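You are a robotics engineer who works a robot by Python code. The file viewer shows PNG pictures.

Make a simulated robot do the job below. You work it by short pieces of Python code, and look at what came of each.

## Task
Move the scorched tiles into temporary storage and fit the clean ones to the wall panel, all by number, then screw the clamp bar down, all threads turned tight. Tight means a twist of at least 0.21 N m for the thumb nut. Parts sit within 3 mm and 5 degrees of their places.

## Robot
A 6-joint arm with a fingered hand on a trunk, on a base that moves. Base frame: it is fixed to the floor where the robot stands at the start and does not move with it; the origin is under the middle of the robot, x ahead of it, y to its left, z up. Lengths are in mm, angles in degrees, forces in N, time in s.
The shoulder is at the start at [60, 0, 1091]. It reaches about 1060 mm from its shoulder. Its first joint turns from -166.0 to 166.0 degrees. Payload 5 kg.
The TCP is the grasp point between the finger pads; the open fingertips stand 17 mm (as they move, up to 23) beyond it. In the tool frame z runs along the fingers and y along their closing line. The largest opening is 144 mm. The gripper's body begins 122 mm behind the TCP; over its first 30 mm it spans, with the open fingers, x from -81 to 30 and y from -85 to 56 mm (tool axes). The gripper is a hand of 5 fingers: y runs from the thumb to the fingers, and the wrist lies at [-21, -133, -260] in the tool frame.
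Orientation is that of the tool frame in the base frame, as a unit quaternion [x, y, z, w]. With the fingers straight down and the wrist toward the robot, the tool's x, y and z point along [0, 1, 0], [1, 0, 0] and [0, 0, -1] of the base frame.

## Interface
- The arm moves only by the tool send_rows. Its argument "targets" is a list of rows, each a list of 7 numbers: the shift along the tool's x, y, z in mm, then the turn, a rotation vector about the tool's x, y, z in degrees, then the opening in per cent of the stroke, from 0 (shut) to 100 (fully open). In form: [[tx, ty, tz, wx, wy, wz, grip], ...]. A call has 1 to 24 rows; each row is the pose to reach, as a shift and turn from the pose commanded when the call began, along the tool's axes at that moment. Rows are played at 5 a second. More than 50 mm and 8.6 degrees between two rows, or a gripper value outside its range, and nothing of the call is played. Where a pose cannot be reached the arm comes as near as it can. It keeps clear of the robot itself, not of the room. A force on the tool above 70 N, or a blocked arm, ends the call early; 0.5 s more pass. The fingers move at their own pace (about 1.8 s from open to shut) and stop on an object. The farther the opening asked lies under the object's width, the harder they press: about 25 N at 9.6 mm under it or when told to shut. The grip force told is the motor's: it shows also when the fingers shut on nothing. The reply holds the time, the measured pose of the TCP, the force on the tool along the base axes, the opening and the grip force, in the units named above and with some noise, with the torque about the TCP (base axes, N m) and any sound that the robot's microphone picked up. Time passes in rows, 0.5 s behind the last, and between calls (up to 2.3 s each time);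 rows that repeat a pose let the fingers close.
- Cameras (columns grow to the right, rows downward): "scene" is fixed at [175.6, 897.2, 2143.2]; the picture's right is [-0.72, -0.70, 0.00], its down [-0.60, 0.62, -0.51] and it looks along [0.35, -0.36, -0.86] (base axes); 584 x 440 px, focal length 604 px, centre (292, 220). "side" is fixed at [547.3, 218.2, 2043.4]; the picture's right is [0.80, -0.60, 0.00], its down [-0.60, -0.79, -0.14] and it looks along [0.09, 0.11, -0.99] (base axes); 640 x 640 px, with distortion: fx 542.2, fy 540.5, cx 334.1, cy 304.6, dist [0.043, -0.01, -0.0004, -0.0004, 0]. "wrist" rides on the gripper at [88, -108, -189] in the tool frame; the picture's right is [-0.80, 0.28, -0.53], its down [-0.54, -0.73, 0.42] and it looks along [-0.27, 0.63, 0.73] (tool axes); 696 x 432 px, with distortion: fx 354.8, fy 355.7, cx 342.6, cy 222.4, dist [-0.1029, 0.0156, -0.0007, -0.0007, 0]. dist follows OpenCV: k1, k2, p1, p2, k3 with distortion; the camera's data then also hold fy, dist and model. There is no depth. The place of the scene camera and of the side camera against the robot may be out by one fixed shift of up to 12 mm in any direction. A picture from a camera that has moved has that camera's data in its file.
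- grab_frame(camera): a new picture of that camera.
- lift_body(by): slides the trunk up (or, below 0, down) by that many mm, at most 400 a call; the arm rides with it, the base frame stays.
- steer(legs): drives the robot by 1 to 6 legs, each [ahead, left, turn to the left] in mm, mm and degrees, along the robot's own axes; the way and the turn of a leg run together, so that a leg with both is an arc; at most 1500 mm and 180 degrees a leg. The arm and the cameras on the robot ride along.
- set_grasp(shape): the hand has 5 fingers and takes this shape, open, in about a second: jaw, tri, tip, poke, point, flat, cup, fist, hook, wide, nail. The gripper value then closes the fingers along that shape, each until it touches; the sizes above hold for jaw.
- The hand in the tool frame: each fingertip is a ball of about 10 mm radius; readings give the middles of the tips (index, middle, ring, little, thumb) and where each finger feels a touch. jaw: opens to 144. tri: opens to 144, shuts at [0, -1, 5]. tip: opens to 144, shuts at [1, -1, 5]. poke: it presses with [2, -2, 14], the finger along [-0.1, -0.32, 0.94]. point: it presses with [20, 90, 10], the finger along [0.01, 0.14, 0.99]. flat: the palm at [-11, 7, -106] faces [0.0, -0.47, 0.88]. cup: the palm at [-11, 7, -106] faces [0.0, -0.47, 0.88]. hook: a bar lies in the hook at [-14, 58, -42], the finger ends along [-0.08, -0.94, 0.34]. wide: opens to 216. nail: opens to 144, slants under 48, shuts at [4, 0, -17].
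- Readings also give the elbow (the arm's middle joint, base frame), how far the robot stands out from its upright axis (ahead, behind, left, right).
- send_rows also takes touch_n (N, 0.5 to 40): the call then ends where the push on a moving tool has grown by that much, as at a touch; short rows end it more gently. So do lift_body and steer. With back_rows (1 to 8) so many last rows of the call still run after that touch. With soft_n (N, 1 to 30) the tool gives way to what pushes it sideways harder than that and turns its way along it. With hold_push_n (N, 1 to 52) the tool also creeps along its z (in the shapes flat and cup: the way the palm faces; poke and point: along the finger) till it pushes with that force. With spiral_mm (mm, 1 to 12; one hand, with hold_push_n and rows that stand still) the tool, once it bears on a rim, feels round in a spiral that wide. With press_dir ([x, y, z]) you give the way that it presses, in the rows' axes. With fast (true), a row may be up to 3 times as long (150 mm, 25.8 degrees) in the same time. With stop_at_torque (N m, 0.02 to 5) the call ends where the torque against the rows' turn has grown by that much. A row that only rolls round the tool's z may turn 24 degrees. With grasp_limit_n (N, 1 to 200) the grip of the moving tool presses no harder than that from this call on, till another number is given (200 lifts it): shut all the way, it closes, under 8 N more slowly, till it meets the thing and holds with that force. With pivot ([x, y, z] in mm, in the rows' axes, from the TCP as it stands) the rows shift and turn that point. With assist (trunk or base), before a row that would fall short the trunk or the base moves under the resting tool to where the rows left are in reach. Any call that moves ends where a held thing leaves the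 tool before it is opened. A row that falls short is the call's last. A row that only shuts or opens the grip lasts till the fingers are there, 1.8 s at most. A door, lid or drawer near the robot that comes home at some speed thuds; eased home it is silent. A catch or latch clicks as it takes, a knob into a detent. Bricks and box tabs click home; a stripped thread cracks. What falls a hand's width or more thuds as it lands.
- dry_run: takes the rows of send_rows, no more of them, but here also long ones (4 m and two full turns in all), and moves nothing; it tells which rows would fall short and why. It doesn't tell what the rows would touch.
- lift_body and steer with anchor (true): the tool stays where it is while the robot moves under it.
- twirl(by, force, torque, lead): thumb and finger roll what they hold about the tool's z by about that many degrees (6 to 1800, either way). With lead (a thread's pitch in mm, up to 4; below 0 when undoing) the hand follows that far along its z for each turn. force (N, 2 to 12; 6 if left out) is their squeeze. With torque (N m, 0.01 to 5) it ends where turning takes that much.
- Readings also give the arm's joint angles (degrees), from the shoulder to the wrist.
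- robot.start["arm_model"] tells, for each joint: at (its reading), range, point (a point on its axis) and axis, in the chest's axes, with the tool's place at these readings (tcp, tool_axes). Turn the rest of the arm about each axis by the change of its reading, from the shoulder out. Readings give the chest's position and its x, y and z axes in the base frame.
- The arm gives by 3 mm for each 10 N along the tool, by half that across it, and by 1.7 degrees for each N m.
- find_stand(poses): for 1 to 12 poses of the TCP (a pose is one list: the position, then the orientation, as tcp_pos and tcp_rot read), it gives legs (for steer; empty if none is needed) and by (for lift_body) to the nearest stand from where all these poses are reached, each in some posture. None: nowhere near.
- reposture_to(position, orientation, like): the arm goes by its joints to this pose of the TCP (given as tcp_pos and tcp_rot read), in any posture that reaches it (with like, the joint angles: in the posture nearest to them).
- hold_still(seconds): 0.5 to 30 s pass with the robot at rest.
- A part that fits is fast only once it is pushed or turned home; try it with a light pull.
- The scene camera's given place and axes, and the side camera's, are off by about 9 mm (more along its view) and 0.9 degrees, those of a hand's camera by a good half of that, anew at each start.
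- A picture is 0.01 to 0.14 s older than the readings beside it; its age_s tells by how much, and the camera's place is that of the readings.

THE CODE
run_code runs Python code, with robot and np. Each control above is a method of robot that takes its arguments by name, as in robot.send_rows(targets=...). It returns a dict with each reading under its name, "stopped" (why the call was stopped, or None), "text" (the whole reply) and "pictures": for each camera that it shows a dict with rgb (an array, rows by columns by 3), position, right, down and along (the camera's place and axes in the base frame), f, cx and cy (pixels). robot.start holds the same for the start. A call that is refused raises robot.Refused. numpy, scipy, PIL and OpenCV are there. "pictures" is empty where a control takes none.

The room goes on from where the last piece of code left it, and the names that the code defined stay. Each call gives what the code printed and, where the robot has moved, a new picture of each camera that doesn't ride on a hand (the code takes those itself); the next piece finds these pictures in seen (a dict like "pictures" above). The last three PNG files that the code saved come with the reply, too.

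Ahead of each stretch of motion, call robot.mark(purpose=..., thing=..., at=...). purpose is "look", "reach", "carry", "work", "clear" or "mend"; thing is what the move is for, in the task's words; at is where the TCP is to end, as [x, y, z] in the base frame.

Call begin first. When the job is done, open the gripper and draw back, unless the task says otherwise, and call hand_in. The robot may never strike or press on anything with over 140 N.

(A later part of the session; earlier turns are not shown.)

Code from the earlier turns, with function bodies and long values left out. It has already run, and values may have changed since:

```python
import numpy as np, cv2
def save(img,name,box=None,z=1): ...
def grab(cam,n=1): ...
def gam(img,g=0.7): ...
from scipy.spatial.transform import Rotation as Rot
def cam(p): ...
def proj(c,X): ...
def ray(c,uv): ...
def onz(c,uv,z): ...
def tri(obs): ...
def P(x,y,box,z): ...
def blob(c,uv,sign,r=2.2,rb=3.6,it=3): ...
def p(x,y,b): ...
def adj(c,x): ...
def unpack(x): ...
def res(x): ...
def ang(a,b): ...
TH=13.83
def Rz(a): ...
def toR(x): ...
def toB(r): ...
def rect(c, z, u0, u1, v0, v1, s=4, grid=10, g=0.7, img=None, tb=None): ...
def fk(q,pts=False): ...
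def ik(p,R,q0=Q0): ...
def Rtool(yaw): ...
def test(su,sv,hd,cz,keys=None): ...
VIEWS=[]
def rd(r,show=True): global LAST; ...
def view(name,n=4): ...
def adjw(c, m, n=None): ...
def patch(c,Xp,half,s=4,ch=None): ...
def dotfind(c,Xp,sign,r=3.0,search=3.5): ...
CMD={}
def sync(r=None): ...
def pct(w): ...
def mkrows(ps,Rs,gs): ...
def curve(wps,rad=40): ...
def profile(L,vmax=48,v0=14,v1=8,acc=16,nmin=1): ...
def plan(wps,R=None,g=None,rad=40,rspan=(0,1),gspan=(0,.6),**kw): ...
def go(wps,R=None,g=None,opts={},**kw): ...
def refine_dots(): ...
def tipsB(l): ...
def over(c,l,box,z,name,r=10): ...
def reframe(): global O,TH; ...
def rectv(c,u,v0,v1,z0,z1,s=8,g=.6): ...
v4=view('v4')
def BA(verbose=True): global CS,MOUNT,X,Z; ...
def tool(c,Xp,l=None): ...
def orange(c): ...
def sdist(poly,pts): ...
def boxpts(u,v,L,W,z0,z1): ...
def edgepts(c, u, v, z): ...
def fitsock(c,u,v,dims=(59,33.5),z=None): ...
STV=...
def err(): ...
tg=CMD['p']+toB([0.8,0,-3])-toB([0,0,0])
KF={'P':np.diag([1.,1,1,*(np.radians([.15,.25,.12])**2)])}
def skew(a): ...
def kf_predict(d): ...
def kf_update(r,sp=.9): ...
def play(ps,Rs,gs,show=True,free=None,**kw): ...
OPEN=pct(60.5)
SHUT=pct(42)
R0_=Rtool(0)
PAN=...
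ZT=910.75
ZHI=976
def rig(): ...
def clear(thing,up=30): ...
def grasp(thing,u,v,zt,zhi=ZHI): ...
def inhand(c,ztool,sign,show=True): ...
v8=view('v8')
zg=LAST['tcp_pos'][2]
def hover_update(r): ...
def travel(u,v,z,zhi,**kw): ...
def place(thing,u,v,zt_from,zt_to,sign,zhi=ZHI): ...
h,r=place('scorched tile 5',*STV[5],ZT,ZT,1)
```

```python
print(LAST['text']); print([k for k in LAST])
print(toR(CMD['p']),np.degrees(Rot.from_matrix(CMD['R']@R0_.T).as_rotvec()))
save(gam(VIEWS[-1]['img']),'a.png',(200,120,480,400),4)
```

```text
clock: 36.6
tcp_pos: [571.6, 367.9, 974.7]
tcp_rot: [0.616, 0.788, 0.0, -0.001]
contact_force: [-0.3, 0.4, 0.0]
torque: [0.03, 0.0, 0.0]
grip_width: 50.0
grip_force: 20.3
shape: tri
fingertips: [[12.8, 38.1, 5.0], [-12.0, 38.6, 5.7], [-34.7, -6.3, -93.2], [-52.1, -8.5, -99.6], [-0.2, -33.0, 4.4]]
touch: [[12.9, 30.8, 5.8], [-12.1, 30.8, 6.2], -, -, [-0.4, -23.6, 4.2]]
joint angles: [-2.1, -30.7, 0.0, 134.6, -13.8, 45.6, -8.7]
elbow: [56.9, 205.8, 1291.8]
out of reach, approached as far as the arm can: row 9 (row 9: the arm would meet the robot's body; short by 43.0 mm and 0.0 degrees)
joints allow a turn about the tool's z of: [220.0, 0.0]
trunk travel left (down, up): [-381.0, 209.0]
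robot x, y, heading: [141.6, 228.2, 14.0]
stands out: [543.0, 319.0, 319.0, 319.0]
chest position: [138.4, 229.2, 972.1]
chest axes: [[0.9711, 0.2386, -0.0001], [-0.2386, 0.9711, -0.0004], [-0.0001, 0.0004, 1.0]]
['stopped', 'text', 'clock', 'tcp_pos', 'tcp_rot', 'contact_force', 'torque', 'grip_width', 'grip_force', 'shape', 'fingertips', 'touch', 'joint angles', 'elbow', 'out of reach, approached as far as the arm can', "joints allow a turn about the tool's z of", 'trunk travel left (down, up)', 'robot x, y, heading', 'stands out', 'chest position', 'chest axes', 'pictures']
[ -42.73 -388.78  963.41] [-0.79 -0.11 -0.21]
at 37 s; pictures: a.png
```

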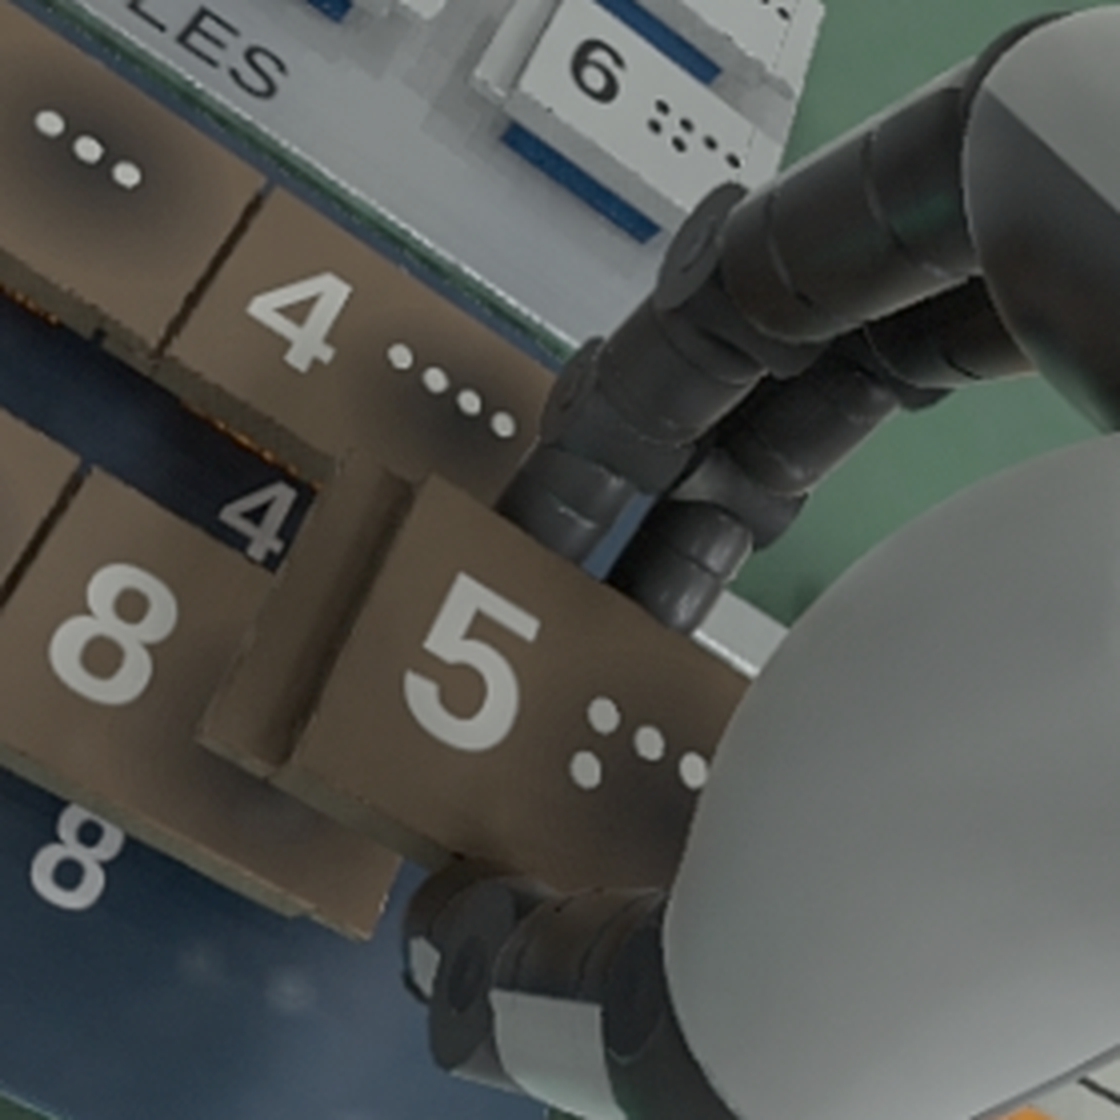

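```python
for c in VIEWS:
    l=c['last']; Rm=Rot.from_quat(l['tcp_rot']).as_matrix()
    print(c['name'],(c['C']-np.array(l['tcp_pos']))@Rm,np.round((c['R']@Rm).ravel()*1000,0))
for i in range(4):
    pp=robot.grab_frame(camera='wrist')['pictures']['wrist']; print(pp['position'],np.round(pp['along']*1000,1),pp['age_s'])
sync(); CMD['R']=R0_
def dry(wps,R=None,g=None):
    Rs=R if isinstance(R,list) else [R0_ if R is None else R]*len(wps)
    r=robot.dry_run(targets=mkrows(wps,Rs,[CMD['g']]*len(wps))); return r
print(dry([toB([10,-230,976]),toB([10,-330,976]),toB([-37,-700,976]),toB([-37,-722,930])]))
for u in(-37,-20,0,20):
  for z in (911,935,976):
    print(u,z,dry([toB([20,-180,976]),toB([20,-100,z])]+[toB([u,v,z]) for v in(-100,-135,-170,-200,-230,-260,-300,-340,-368)])['text'][:200])
```

```text
w0 [  88.  -109.2 -188.9] [-797.  283. -533. -541. -727.  422. -268.  625.  733.]
v1 [  87.1  -107.28 -188.45] [-798.  284. -532. -541. -725.  426. -265.  628.  732.]
v2 [  88.72 -107.87 -186.44] [-796.  284. -535. -543. -725.  424. -268.  627.  731.]
v3 [  86.64 -105.85 -189.45] [-797.  284. -533. -542. -725.  425. -266.  628.  731.]
v4 [  89.27 -107.58 -188.97] [-796.  286. -534. -544. -725.  422. -267.  626.  733.]
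v5 [  87.04 -108.99 -188.44] [-795.  287. -534. -546. -724.  423. -265.  627.  732.]
v6 [  87.09 -108.81 -189.36] [-795.  285. -536. -545. -725.  422. -268.  628.  731.]
v7 [  86.5  -109.1  -186.46] [-795.  285. -536. -545. -723.  425. -267.  630.  730.]
v8 [  88.11 -108.89 -189.37] [-795.  283. -536. -543. -725.  423. -269.  628.  731.]
scorched tile 5 [  89.35 -107.2  -189.43] [-797.  283. -534. -541. -727.  423. -269.  626.  732.]
[ 446.3  428.5 1164.4] [ 671.2 -108.9 -733.3] 0.044
[ 446.3  428.5 1164.4] [ 671.2 -108.9 -733.3] 0.044
[ 446.3  428.5 1164.4] [ 671.2 -108.9 -733.3] 0.044
[ 446.3  428.5 1164.4] [ 671.2 -108.9 -733.3] 0.044
{'stopped': None, 'text': 'every row is in reach\nfingertips at the last pose, as now bent (base frame): [[741.0, -134.0, 925.0], [747.0, -158.0, 924.0], [710.0, -192.0, 1023.0], [713.0, -209.0, 1030.0], [676.0, -164.0, 926.0]]', 'every row is in reach': '', 'fingertips at the last pose, as now bent (base frame)': [[741.0, -134.0, 925.0], [747.0, -158.0, 924.0], [710.0, -192.0, 1023.0], [713.0, -209.0, 1030.0], [676.0, -164.0, 926.0]], 'pictures': {}}
-37 911 every row is in reach
fingertips at the last pose, as now bent (base frame): [[656.0, 209.0, 907.0], [662.0, 185.0, 905.0], [625.0, 152.0, 1005.0], [627.0, 135.0, 1011.0], [590.0, 180.0, 908.0]]
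-37 935 every row is in reach
fingertips at the last pose, as now bent (base frame): [[656.0, 209.0, 931.0], [662.0, 185.0, 929.0], [625.0, 152.0, 1029.0], [627.0, 135.0, 1035.0], [590.0, 180.0, 932.0]]
-37 976 every row is in reach
fingertips at the last pose, as now bent (base frame): [[656.0, 209.0, 972.0], [662.0, 185.0, 970.0], [625.0, 152.0, 1070.0], [627.0, 135.0, 1076.0], [590.0, 180.0, 973.0]]
-20 911 every row is in reach
fingertips at the last pose, as now bent (base frame): [[672.0, 213.0, 906.0], [678.0, 189.0, 905.0], [641.0, 156.0, 1004.0], [644.0, 139.0, 1011.0], [606.0, 184.0, 908.0]]
-20 935 every row is in reach
fingertips at the last pose, as now bent (base frame): [[672.0, 213.0, 930.0], [678.0, 189.0, 929.0], [641.0, 156.0, 1028.0], [644.0, 139.0, 1035.0], [607.0, 184.0, 932.0]]
-20 976 every row is in reach
fingertips at the last pose, as now bent (base frame): [[672.0, 213.0, 971.0], [678.0, 189.0, 970.0], [642.0, 156.0, 1069.0], [644.0, 139.0, 1076.0], [607.0, 184.0, 973.0]]
0 911 every row is in reach
fingertips at the last pose, as now bent (base frame): [[692.0, 218.0, 906.0], [698.0, 194.0, 905.0], [661.0, 161.0, 1004.0], [663.0, 144.0, 1011.0], [626.0, 189.0, 908.0]]
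0 935 every row is in reach
fingertips at the last pose, as now bent (base frame): [[692.0, 218.0, 930.0], [698.0, 194.0, 929.0], [661.0, 161.0, 1028.0], [663.0, 144.0, 1035.0], [626.0, 189.0, 932.0]]
0 976 every row is in reach
fingertips at the last pose, as now bent (base frame): [[692.0, 218.0, 971.0], [698.0, 194.0, 970.0], [661.0, 161.0, 1069.0], [663.0, 144.0, 1076.0], [626.0, 188.0, 973.0]]
20 911 every row is in reach
fingertips at the last pose, as now bent (base frame): [[711.0, 223.0, 906.0], [717.0, 199.0, 905.0], [680.0, 166.0, 1004.0], [682.0, 149.0, 1011.0], [645.0, 193.0, 908.0]]
20 935 every row is in reach
fingertips at the last pose, as now bent (base frame): [[711.0, 223.0, 930.0], [717.0, 199.0, 929.0], [680.0, 166.0, 1028.0], [682.0, 149.0, 1035.0], [645.0, 193.0, 932.0]]
20 976 every row is in reach
fingertips at the last pose, as now bent (base frame): [[711.0, 223.0, 971.0], [717.0, 199.0, 970.0], [680.0, 166.0, 1069.0], [683.0, 149.0, 1076.0], [645.0, 193.0, 973.0]]
at 37 s; pictures: scene, side
```

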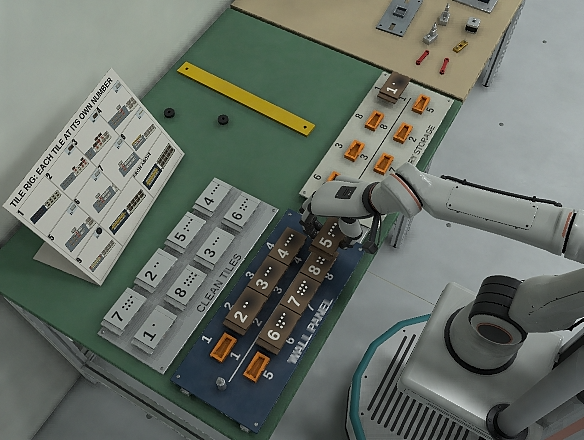

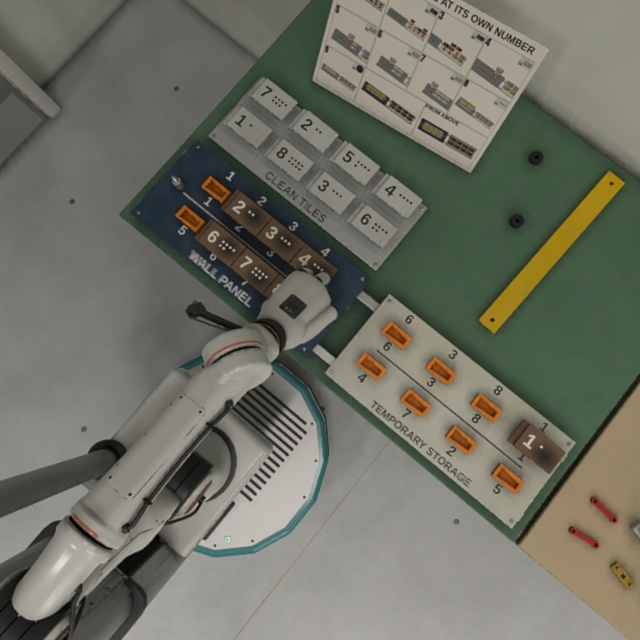

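```python
import time
rng=np.random.default_rng(0)
def resync(n=10,show=True):
    tips=np.array(LAST['fingertips']); Rm=Rot.from_quat(LAST['tcp_rot']).as_matrix(); pm=np.array(LAST['tcp_pos']); A_=[];B_=[]
    for i in range(n):
        goal=toB([rng.uniform(40,200),rng.uniform(-600,100),rng.uniform(900,1050)]) if i%2 else pm+rng.uniform(-20,20,3)
        s=(goal-pm)@Rm
        r=robot.dry_run(targets=[[*map(float,s),0,0,0,float(CMD['g'])]])
        if 'every row is in reach' not in r: continue
        A_.append(tips+s); B_.append(r['fingertips at the last pose, as now bent (base frame)'])
    A_=np.vstack(A_); B_=np.vstack(B_); a,b=A_.mean(0),B_.mean(0)
    Rr=Rot.align_vectors(B_-b,A_-a)[0].as_matrix(); pc=b-Rr@a
    if show: print('   cmd',toR(pc),'rot',np.degrees(Rot.from_matrix(Rr@R0_.T).as_rotvec())@Rz(TH),'was off',(pc-CMD['p'])@Rz(TH),'meas-cmd',(pm-pc)@Rz(TH),'rms',np.std(A_@Rr.T+pc-B_).round(2),len(A_))
    CMD['p']=pc; CMD['R']=Rr
t=time.time(); resync(); print(time.time()-t); resync(); resync(20)
C0=np.mean([(c['C']-np.array(c['last']['tcp_pos']))@Rot.from_quat(c['last']['tcp_rot']).as_matrix() for c in VIEWS],0)
RC0=Rot.from_matrix([c['R']@Rot.from_quat(c['last']['tcp_rot']).as_matrix() for c in VIEWS]).mean().as_matrix(); print(C0,RC0*1000)
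```

```text
cmd [ -40.16 -177.17  975.75] rot [0.21 0.26 0.08] was off [1.14 1.79 1.05] meas-cmd [-1.14 -1.79 -1.05] rms 0.36 45
1.4618587493896484
   cmd [ -40.03 -177.21  975.9 ] rot [0.13 0.23 0.02] was off [ 0.13 -0.04  0.15] meas-cmd [-1.28 -1.75 -1.2 ] rms 0.35 40
   cmd [ -40.27 -177.21  975.96] rot [0.1  0.24 0.04] was off [-0.24 -0.    0.06] meas-cmd [-1.03 -1.75 -1.26] rms 0.39 75
[  87.78 -108.08 -188.53] [[-796.01  284.29 -534.36]
 [-543.17 -725.05  423.4 ]
 [-267.08  627.28  731.57]]
at 37 s; pictures: scene, side
```

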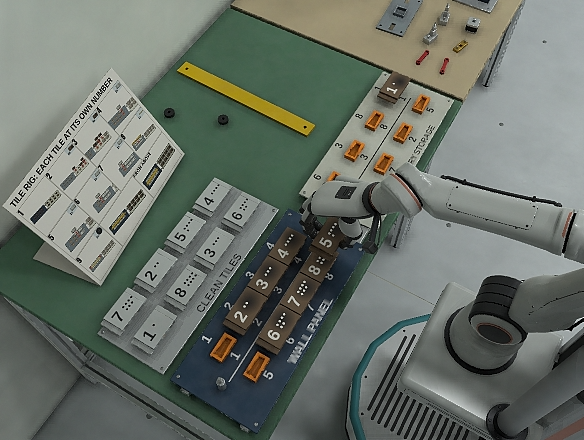

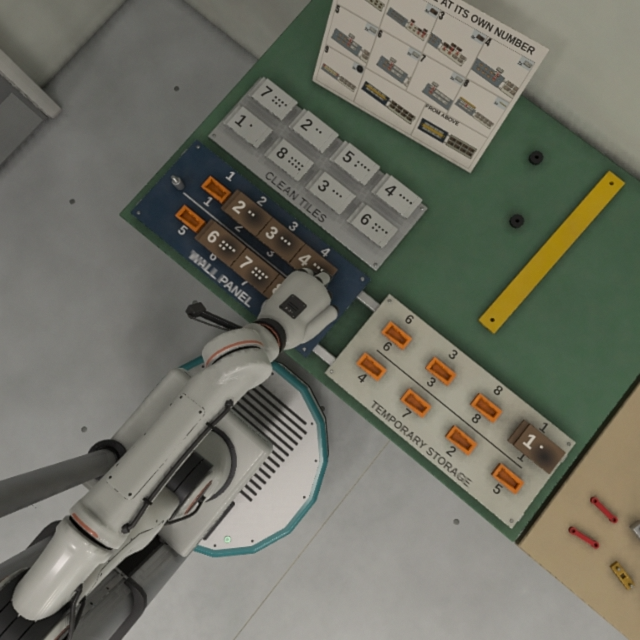

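```python
def toolcam(c): return adjw(dict(c,R=RC0,C=C0),MOUNT)
def campose(c):
    Rm=c['R'].T@RC0; return c['C']-Rm@C0,Rm
def inhand(c,ztool,sign,show=True):
    cc=toolcam(c); q=dotfind(cc,np.array([-6.8,6.3,ztool]),sign,search=4.5)
    d=onz(cc,q,ztool); off=np.array([d[1]-5.1,d[0]+6.2])
    if show: print('   in hand (u,v)',off)
    return off
def short(r): return any(k.startswith('out of reach') for k in r)
def play(ps,Rs,gs,show=True,**kw):
    kw.pop('free',None)
    r=robot.send_rows(targets=mkrows(ps,Rs,gs),**kw); rd(r,show); CMD['g']=gs[-1]
    if short(r): print(r['text']); r['stopped']=r['stopped'] or 'short'
    CMD['p']=np.array(ps[-1],float); CMD['R']=Rs[-1]
    if r['stopped'] or any(k in kw for k in('hold_push_n','soft_n')): resync(14)
    elif show: print('      meas-cmd',(np.array(r['tcp_pos'])-CMD['p'])@Rz(TH))
    return r
def travel(u,v,z,zhi,first=True,**kw):
    resync(14,False)
    a=rig(); b=np.array([u,v,z]); d=(b-a)[:2]; L=np.linalg.norm(d); d/=L; s=min(12,L/6)
    w=([[*(a[:2]+d*s),zhi]] if first else []); rad=[(35,70)] if first else []
    if (a[1]+215)*(b[1]+215)<0:
        um=a[0]+(b[0]-a[0])*(-215-a[1])/(b[1]-a[1])
        if um<10: w.append([25,-225 if first else -290,zhi]); rad.append((150,150))
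    w+=[[*(b[:2]-d*s),zhi],b]; rad.append((70,35))
    ps,Rs,gs=plan([toB(x) for x in w],R0_,rad=rad,v0=16,v1=6,acc=15,vmax=49.5)
    dr=robot.dry_run(targets=mkrows(ps,Rs,gs)[:24]); assert 'every row is in reach' in dr,dr['text']
    r=go([toB(x) for x in w],R0_,rad=rad,v0=16,v1=6,acc=15,vmax=49.5,**kw); assert not r['stopped']
    return r
def insert(thing,u,v,zt_to,zoff,sign):
    c=view(thing,2); off=inhand(c,zoff,sign); e2=(campose(c)[0]-CMD['p'])@Rz(TH); print('      cam-cmd',e2)
    g=np.array([u-off[0],v-off[1],zt_to+zoff]); tg=toB(g); dz=(18,14,10,5,1,-2)
    r=play([tg+[0,0,z] for z in dz],[R0_]*6,[SHUT]*6,touch_n=11)
    h=r['tcp_pos'][2]-g[2]; print('   seat',round(h,1),'xy',toR(r['tcp_pos'])[:2]-g[:2],[ (k,r[k]) for k in r if 'sound' in k or 'hear' in k])
    return h,r
zoff=zg-ZT
inhand(v4,913.1-ZT,1); inhand(v8,zoff,1); off=inhand(VIEWS[-1],zoff,1)
robot.mark(purpose='carry',thing='scorched tile 5',at=toB([*STV[5],ZT+zoff]).tolist())
u,v=STV[5]; travel(u-off[0],v-off[1],ZT+zoff+22,ZHI,first=False)
h,r=insert('t5',u,v,ZT,zoff,1); print(r['text'])
v9=view('v9'); save(gam(v9['img']),'a.png',(200,120,480,400),4)
```

```text
in hand (u,v) [ 1.04 -1.86]
   in hand (u,v) [ 1.09 -0.75]
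   in hand (u,v) [ 1.   -0.64]
t 40.8 stop None rig [ -37.09 -722.38  933.6 ] rot [ 0.07 -0.09  0.03] F [ 0.44  0.1  -1.5 ] M [-0.04  0.04  0.  ] w 50.0 gf 20.5
      meas-cmd [ 1.42 -1.01  0.3 ]
   in hand (u,v) [ 0.91 -0.68]
      cam-cmd [ 0.05 -0.43 -0.7 ]
t 42.4 stop None rig [ -38.77 -720.42  910.9 ] rot [-0.04 -0.32 -0.13] F [-0.56 -1.    3.7 ] M [ 0.02 -0.08  0.03] w 50.4 gf 20.9
      meas-cmd [-0.36  0.91  1.6 ]
   seat -0.4 xy [-0.36  0.91] []
clock: 42.4
tcp_pos: [704.5, -157.0, 910.9]
tcp_rot: [0.617, 0.787, 0.002, 0.002]
contact_force: [-0.3, -1.1, 3.7]
torque: [0.04, -0.07, 0.03]
grip_width: 50.4
grip_force: 20.9
shape: tri
fingertips: [[12.8, 38.1, 5.0], [-11.4, 37.8, 5.3], [-34.7, -6.3, -93.2], [-52.1, -8.5, -99.6], [-0.2, -33.0, 4.4]]
touch: [[13.3, 30.4, 5.2], [-12.0, 29.9, 5.3], -, -, [0.6, -24.3, 4.0]]
joint angles: [63.6, 26.5, 0.0, 82.9, 20.4, 69.0, -100.2]
elbow: [322.7, 98.0, 1271.6]
joints allow a turn about the tool's z of: [50.0, -60.0]
trunk travel left (down, up): [-381.0, 209.0]
robot x, y, heading: [141.6, 228.1, 14.0]
stands out: [547.0, 319.0, 319.0, 599.0]
chest position: [138.1, 228.5, 972.1]
chest axes: [[0.9711, 0.2385, -0.0002], [-0.2385, 0.9711, 0.001], [0.0005, -0.0009, 1.0]]
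at 42 s; pictures: scene, side, a.png
```

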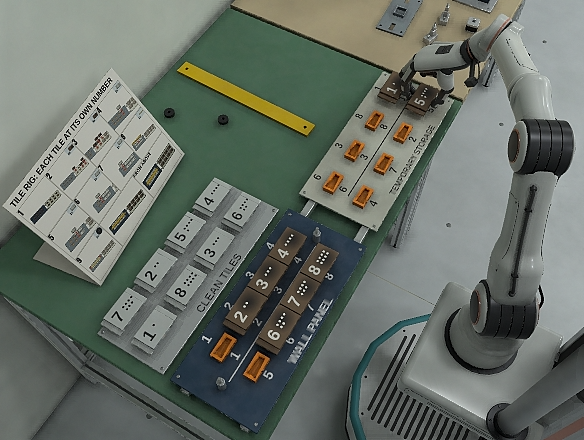

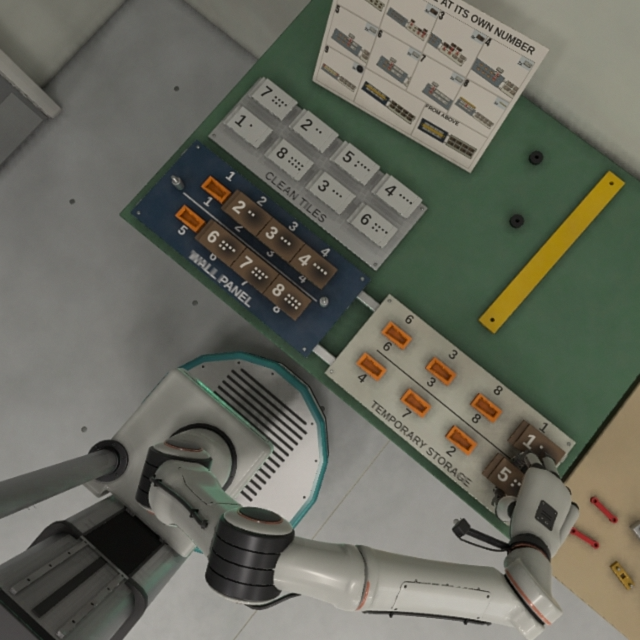

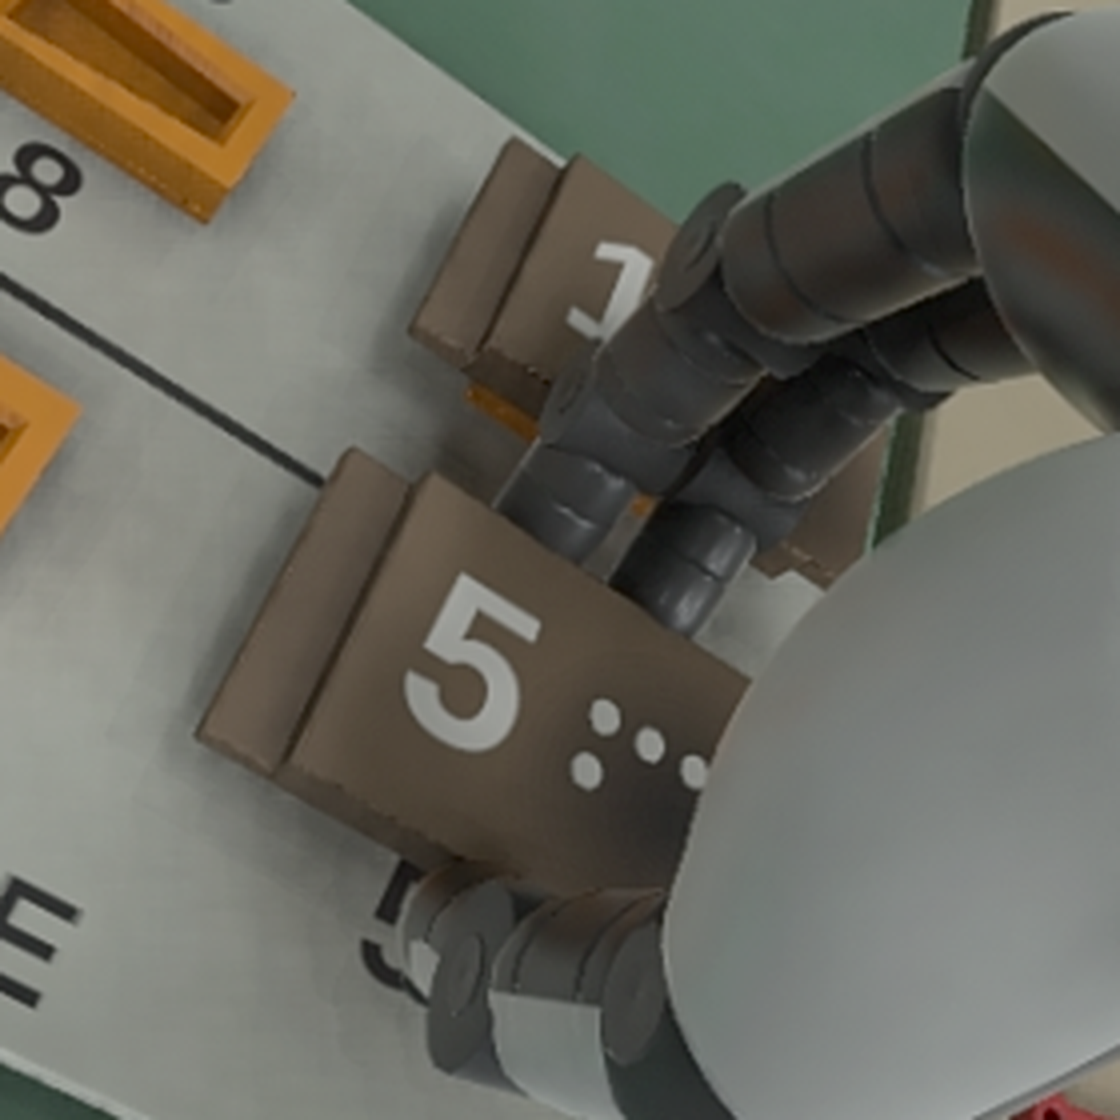

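```python
def grasp(thing,u,v,zt,zhi=ZHI,du=.8):
    g=np.array([u+du,v,zt-.3]); robot.mark(purpose='reach',thing=thing,at=toB(g).tolist())
    travel(g[0],g[1],g[2]+25,zhi)
    tg=toB(g); ps=[tg+[0,0,z] for z in(20,15,10,5,0)]
    r=play(ps,[R0_]*5,[OPEN]*5,touch_n=8); assert not r['stopped'],r['text']
    r=play([tg]*2,[R0_]*2,[SHUT]*2); assert not r['stopped'],r['text']
    print('   tips',[r['fingertips'][i] for i in(0,1,4)],r.get('touch'))
    assert 48<r['grip_width']<57 and r['grip_force']>15
    return r
def place(thing,u,v,zt_from,zt_to,sign,zhi=ZHI):
    zoff=(LAST['tcp_pos'][2]+CMD['p'][2])/2-zt_from
    robot.mark(purpose='carry',thing=thing,at=toB([u,v,zt_to+zoff]).tolist())
    a=CMD['p'].copy()
    r=play([a+[0,0,z] for z in(3,8,13,18,23)],[R0_]*5,[SHUT]*5,touch_n=14); assert not r['stopped'],r['text']
    c=view('h',2); off=inhand(c,zoff,sign); VIEWS.pop(); assert np.linalg.norm(off)<5
    travel(u-off[0],v-off[1],zt_to+zoff+22,zhi)
    h,r=insert(thing,u,v,zt_to,zoff,sign)
    assert abs(h)<2 and not r['stopped'],r['text']
def move_old(n,prev):
    clear(prev); print('--- tile',n)
    grasp('scorched tile %d'%n,*PAN[n],ZT); place('scorched tile %d'%n,*STV[n],ZT,ZT,1)
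move_old(2,'scorched tile 5')
save(gam(view('x',2)['img']),'a.png',None,1.5); VIEWS.pop()
move_old(6,'scorched tile 2')
save(gam(view('x',2)['img']),'b.png',None,1.5); _=VIEWS.pop()
```

```text
t 45.7 stop None rig [ -39.1  -720.95  938.  ] rot [-0.02 -0.16 -0.04] F [ 1.14 -1.21 -0.4 ] M [-0.02 -0.03 -0.02] w 60.2 gf 0.0
      meas-cmd [-0.7   0.37 -1.3 ]
--- tile 2
t 50.9 stop None rig [ 48.81  43.38 935.3 ] rot [-0.09 -0.07 -0.04] F [-0.05  0.22  0.6 ] M [0.03 0.02 0.02] w 60.2 gf 0.2
      meas-cmd [ 0.51 -1.52 -0.15]
t 52.3 stop None rig [ 48.76  44.42 911.3 ] rot [-0.16  0.02 -0.04] F [-0.12 -0.07  0.2 ] M [ 0.01 -0.   -0.02] w 60.2 gf 0.0
      meas-cmd [ 0.46 -0.48  0.85]
t 53.8 stop None rig [ 49.13  44.23 911.5 ] rot [-0.09 -0.07 -0.04] F [1.48 0.56 1.  ] M [-0.04 -0.   -0.01] w 49.4 gf 19.5
      meas-cmd [ 0.83 -0.67  1.05]
   tips [[11.7, 35.5, 5.0], [-11.8, 34.8, 5.8], [-0.2, -34.5, 4.6]] [[12.2, 28.5, 5.1], [-12.1, 27.8, 5.8], None, None, [0.9, -26.6, 3.5]]
t 55.1 stop None rig [ 47.94  44.84 934.7 ] rot [-0.09 -0.07 -0.04] F [-0.8  0.1 -1.2] M [-0.01  0.   -0.02] w 48.7 gf 16.3
      meas-cmd [-0.36 -0.06  1.25]
   in hand (u,v) [-2.55  1.1 ]
t 59.8 stop None rig [ -32.77 -606.19  934.1 ] rot [-0.02 -0.16 -0.04] F [-0.61  0.87 -1.5 ] M [-0.01  0.01  0.  ] w 48.8 gf 16.3
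      meas-cmd [ 2.18 -1.09  1.12]
   in hand (u,v) [-2.52  1.02]
      cam-cmd [ 1.99 -1.16  1.51]
t 61.4 stop None rig [ -34.6  -604.82  911.  ] rot [-0.09 -0.07 -0.04] F [-0.41 -0.41  1.2 ] M [-0.03  0.04  0.  ] w 48.8 gf 16.5
      meas-cmd [0.39 0.2  2.02]
   seat 0.0 xy [0.39 0.2 ] []
t 63.5 stop None rig [ -36.   -604.67  940.1 ] rot [-0.09 -0.07 -0.04] F [-0.65 -0.15  0.5 ] M [ 0.02 -0.01 -0.01] w 60.8 gf 0.0
      meas-cmd [-1.02  0.34  1.12]
--- tile 6
t 67.6 stop None rig [-36.98  48.09 937.4 ] rot [-0.09 -0.07 -0.04] F [ 0.34  0.12 -0.1 ] M [ 0.02  0.01 -0.02] w 60.8 gf 0.0
      meas-cmd [-0.28  3.19  1.95]
t 69.6 stop None rig [-36.98  45.2  910.7 ] rot [-0.09 -0.07 -0.04] F [ 0.29 -0.48 -0.5 ] M [0.   0.02 0.02] w 60.8 gf 0.0
      meas-cmd [-0.28  0.3   0.25]
t 71.1 stop None rig [-36.66  45.23 910.5 ] rot [-0.09 -0.07 -0.04] F [1.55 0.03 0.1 ] M [-0.03 -0.07  0.01] w 49.3 gf 19.6
      meas-cmd [0.04 0.33 0.05]
   tips [[12.3, 35.3, 5.1], [-11.4, 34.7, 5.7], [0.1, -34.6, 4.1]] [[13.8, 27.6, 5.2], [-11.4, 27.8, 5.7], None, None, [-0.2, -27.1, 4.3]]
t 72.6 stop None rig [-37.41  45.1  933.2 ] rot [-0.09 -0.07 -0.04] F [ 1.29  0.2  -0.6 ] M [ 0.04 -0.01  0.  ] w 48.2 gf 15.2
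      meas-cmd [-0.71  0.2  -0.25]
Traceback (most recent call last):
  File "code27", line 16, in place
    c=view('h',2); off=inhand(c,zoff,sign); VIEWS.pop(); assert np.linalg.norm(off)<5
                       ~~~~~~^^^^^^^^^^^^^
  File "code26", line 7, in inhand
    d=onz(cc,q,ztool); off=np.array([d[1]-5.1,d[0]+6.2])
  File "code4", line 20, in onz
    d=ray(c,uv); t=(z-c['C'][2])/d[...,2]
  File "code4", line 16, in ray
    n=cv2.undistortPointsIter(np.array(uv,float).reshape(-1,1,2),c['K'],c['D'],None,None,(3,50,1e-9)).reshape(-1,2)
                              ~~~~~~~~~~~~~~~~~~~~~~~~~~^^^^^^^^
ValueError: cannot reshape array of size 1 into shape (1,2)
at 73 s; pictures: scene, side, a.png
```

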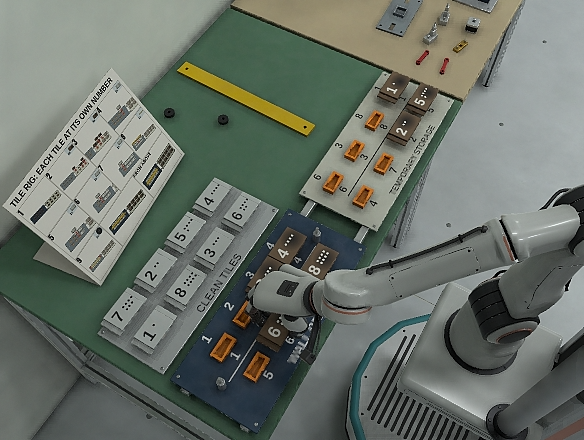

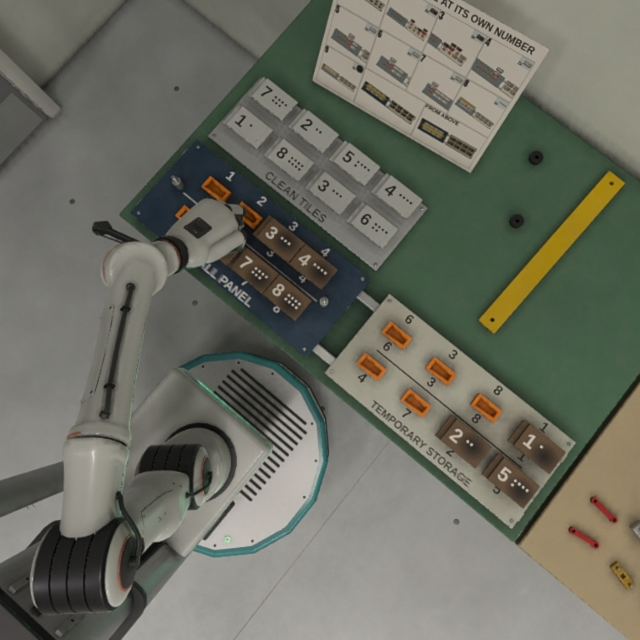

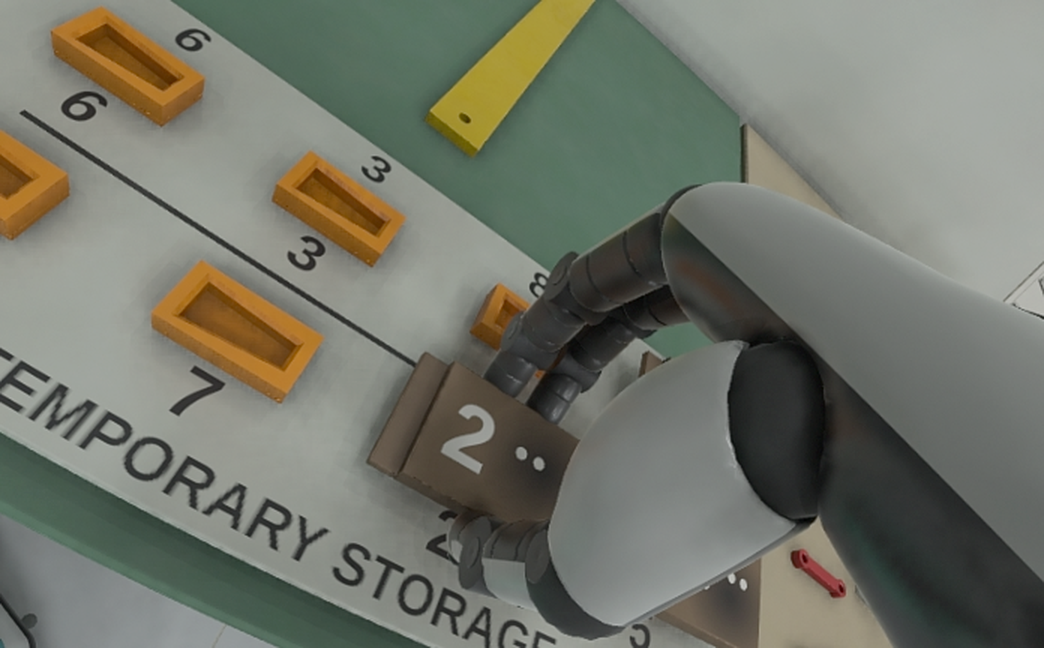

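```python
c=VIEWS.pop(); save(gam(c['img']),'a.png',(200,120,480,400),4)
def inhand(c,ztool,sign,show=True):
    cc=toolcam(c); q=None
    for s0 in([-6.2,3.5],[-6.2,6.5],[-6.2,1]):
        q=dotfind(cc,np.array([*s0,ztool]),sign,search=4.6)
        if q is not None: break
    d=onz(cc,q,ztool); off=np.array([d[1]-5.1,d[0]+6.2])
    if show: print('   in hand (u,v)',off)
    return off
zoff=910.5-ZT; off=inhand(c,zoff,1); print(LAST['text'])
```

```text
in hand (u,v) [-3.02  0.53]
clock: 72.6
tcp_pos: [521.4, 586.3, 933.2]
tcp_rot: [0.616, 0.787, 0.0, 0.001]
contact_force: [1.2, 0.5, -0.6]
torque: [0.04, 0.0, 0.0]
grip_width: 48.2
grip_force: 15.2
shape: tri
fingertips: [[12.7, 34.7, 5.8], [-11.4, 34.7, 5.7], [-35.3, -5.8, -92.6], [-53.4, -8.0, -100.1], [-0.4, -36.1, 4.6]]
touch: [[12.2, 27.0, 5.5], [-12.4, 27.4, 6.4], -, -, [0.0, -28.2, 4.3]]
joint angles: [-41.6, -12.7, 0.0, 126.7, -49.3, 49.6, 50.5]
elbow: [173.9, 209.4, 1327.4]
joints allow a turn about the tool's z of: [190.0, -20.0]
trunk travel left (down, up): [-381.0, 209.0]
robot x, y, heading: [141.6, 228.2, 14.0]
stands out: [544.0, 319.0, 360.0, 319.0]
chest position: [139.5, 230.4, 972.3]
chest axes: [[0.9711, 0.2386, -0.0003], [-0.2386, 0.9711, -0.0009], [0.0001, 0.001, 1.0]]
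at 73 s; pictures: a.png
```

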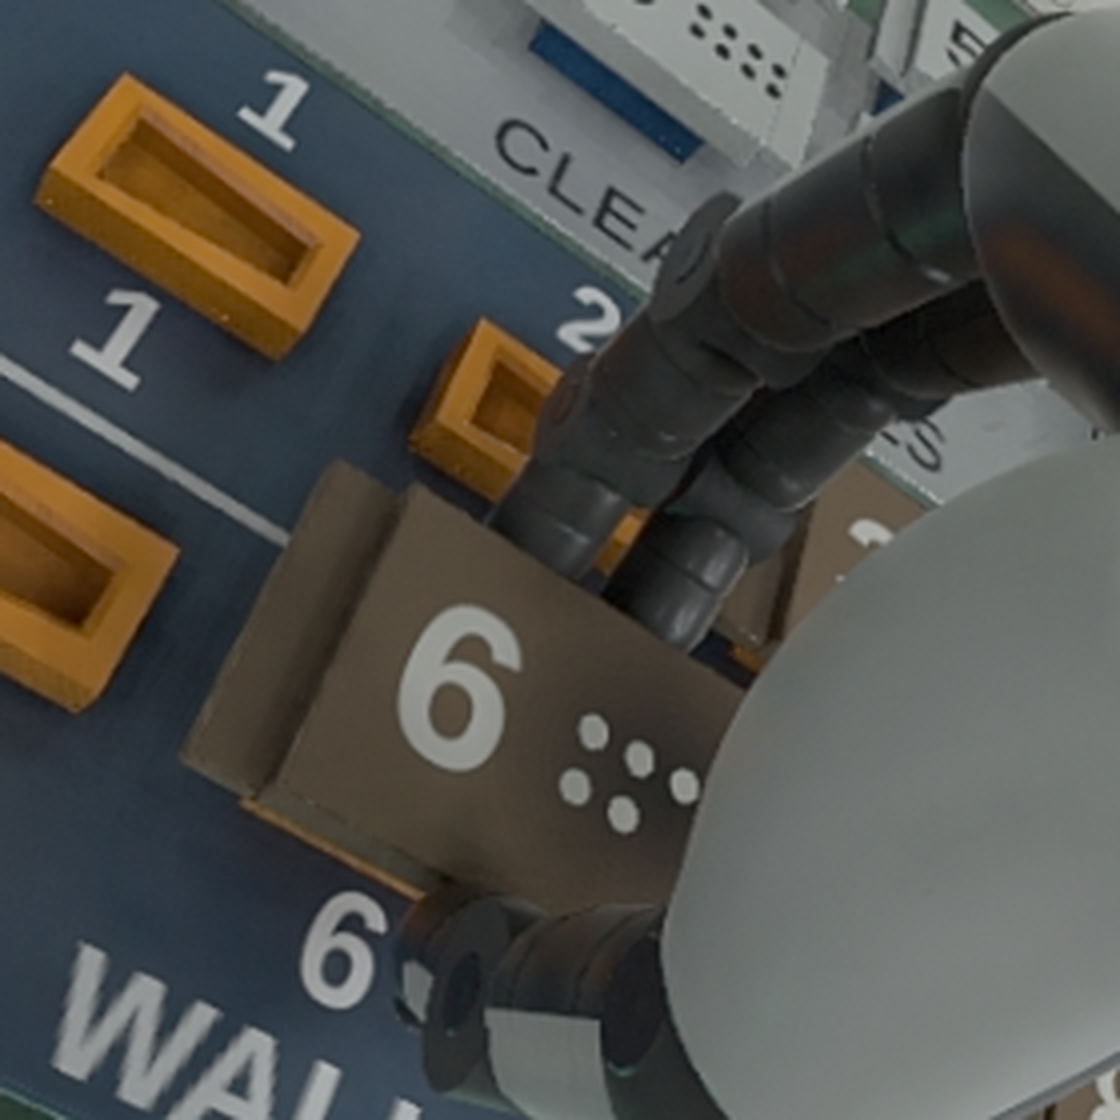

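```python
u,v=STV[6]; travel(u-off[0],v-off[1],ZT+zoff+22,ZHI)
h,r=insert('t6',u,v,ZT,zoff,1); assert abs(h)<2 and not r['stopped']
save(gam(view('x',2)['img']),'a.png',None,1.5); VIEWS.pop()
SHUT=pct(40)
def move_old(n,prev):
    clear(prev); print('--- tile',n)
    grasp('scorched tile %d'%n,*PAN[n],ZT,du=.2 if n<5 else -.4); place('scorched tile %d'%n,*STV[n],ZT,ZT,1)
move_old(3,'scorched tile 6')
save(gam(view('x',2)['img']),'b.png',None,1.5); VIEWS.pop()
move_old(7,'scorched tile 3')
save(gam(view('x',2)['img']),'c.png',None,1.5); _=VIEWS.pop()
```

```text
t 76.4 stop None rig [  51.64 -369.05  931.6 ] rot [-0.09 -0.07 -0.04] F [ 0.1  -0.44 -0.6 ] M [ 0.    0.   -0.01] w 48.0 gf 16.8
      meas-cmd [ 1.12 -0.52 -0.9 ]
   in hand (u,v) [-2.89  0.41]
      cam-cmd [-0.26 -1.38  0.15]
t 78.1 stop None rig [  50.35 -367.59  910.7 ] rot [-0.16  0.02 -0.04] F [-1.91 -1.07  5.  ] M [-0.01  0.12  0.  ] w 49.2 gf 19.2
      meas-cmd [-0.03  0.82  2.2 ]
   seat 0.2 xy [-0.03  0.82] []
t 81.0 stop None rig [  51.3  -368.34  938.1 ] rot [-0.11 -0.23 -0.04] F [ 0.19 -0.05  0.3 ] M [-0.02 -0.04  0.01] w 60.5 gf 0.1
      meas-cmd [ 0.91  0.06 -0.4 ]
--- tile 3
t 84.2 stop None rig [ 48.11 -45.36 935.6 ] rot [-0.09 -0.07 -0.04] F [-1.12  0.48  0.2 ] M [-0.02  0.    0.  ] w 60.5 gf 0.0
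      meas-cmd [ 0.41 -0.46  0.15]
t 85.6 stop None rig [ 48.02 -46.99 911.7 ] rot [-0.16  0.02 -0.04] F [-0.24  0.68  0.3 ] M [ 0.01 -0.    0.  ] w 60.5 gf 0.0
      meas-cmd [ 0.32 -2.09  1.25]
t 87.1 stop None rig [ 48.38 -46.77 911.9 ] rot [-0.09 -0.07 -0.04] F [1.09 0.66 0.3 ] M [ 0.03 -0.05 -0.01] w 50.0 gf 25.1
      meas-cmd [ 0.68 -1.87  1.45]
   tips [[11.9, 34.9, 5.7], [-12.9, 35.1, 4.9], [-0.2, -34.5, 3.9]] [[11.7, 27.7, 6.4], [-12.7, 28.4, 6.0], None, None, [-0.4, -26.7, 3.7]]
t 88.6 stop None rig [ 47.6  -45.75 933.2 ] rot [-0.09 -0.07 -0.04] F [-0.19 -0.78 -0.4 ] M [ 0.02  0.04 -0.03] w 49.2 gf 23.9
      meas-cmd [-0.1  -0.85 -0.25]
   in hand (u,v) [-1.79  1.13]
t 92.3 stop None rig [  46.97 -487.92  933.7 ] rot [-0.02 -0.16 -0.04] F [ 0.68  0.66 -0.4 ] M [-0.01 -0.01  0.02] w 48.7 gf 21.5
      meas-cmd [-2.32 -0.79  0.53]
   in hand (u,v) [-1.98  1.34]
      cam-cmd [-0.8  -1.38 -0.54]
t 93.8 stop None rig [  50.48 -487.87  911.  ] rot [-0.02 -0.16 -0.04] F [-0.1  -0.39  1.8 ] M [0.07 0.04 0.02] w 48.8 gf 21.8
      meas-cmd [ 1.   -0.53  1.83]
   seat -0.2 xy [ 1.   -0.53] []
t 95.9 stop None rig [  50.24 -489.66  939.3 ] rot [-0.09 -0.07 -0.04] F [ 1.24  0.   -1.6 ] M [0.   0.01 0.03] w 60.5 gf 0.2
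      meas-cmd [ 0.76 -2.32  0.12]
--- tile 7
t 99.7 stop None rig [-38.64 -44.95 934.7 ] rot [-0.09 -0.07 -0.04] F [-0.07 -0.7  -0.3 ] M [-0.03 -0.01 -0.01] w 60.5 gf 0.1
      meas-cmd [-0.74 -0.05 -0.75]
t 101.1 stop None rig [-37.43 -44.63 910.9 ] rot [-0.16  0.02 -0.04] F [0.61 0.36 0.4 ] M [-0.04  0.01  0.01] w 60.5 gf 0.0
      meas-cmd [0.47 0.27 0.45]
t 102.6 stop None rig [-37.07 -44.42 911.2 ] rot [-0.11 -0.23 -0.04] F [ 1.7   0.61 -1.2 ] M [ 0.02 -0.06  0.  ] w 49.0 gf 23.0
      meas-cmd [0.83 0.48 0.75]
   tips [[11.7, 35.6, 5.5], [-12.9, 34.9, 5.3], [0.3, -34.5, 3.9]] [[12.4, 28.3, 5.2], [-13.5, 28.1, 6.3], None, None, [-0.6, -27.0, 3.7]]
t 104.0 stop None rig [-37.82 -45.36 933.8 ] rot [-0.09 -0.07 -0.04] F [ 0.29  0.34 -0.4 ] M [-0.03  0.02  0.01] w 47.6 gf 20.1
      meas-cmd [ 0.08 -0.46  0.35]
   in hand (u,v) [-2.15 -0.5 ]
t 107.8 stop None rig [ -33.41 -485.49  933.5 ] rot [-0.02 -0.16 -0.04] F [-0.22 -0.05 -0.2 ] M [-0.01  0.    0.  ] w 47.6 gf 20.1
      meas-cmd [1.94 0.02 0.67]
   in hand (u,v) [-2.17 -0.4 ]
      cam-cmd [ 1.45  0.22 -0.54]
t 109.3 stop None rig [ -35.06 -485.08  911.1 ] rot [-0.09 -0.07 -0.04] F [-2.69  1.6   6.8 ] M [-0.    0.07  0.  ] w 48.3 gf 20.5
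      meas-cmd [0.26 0.52 2.27]
   seat 0.3 xy [0.26 0.52] []
at 109 s; pictures: scene, side, a.png, b.png, c.png
```

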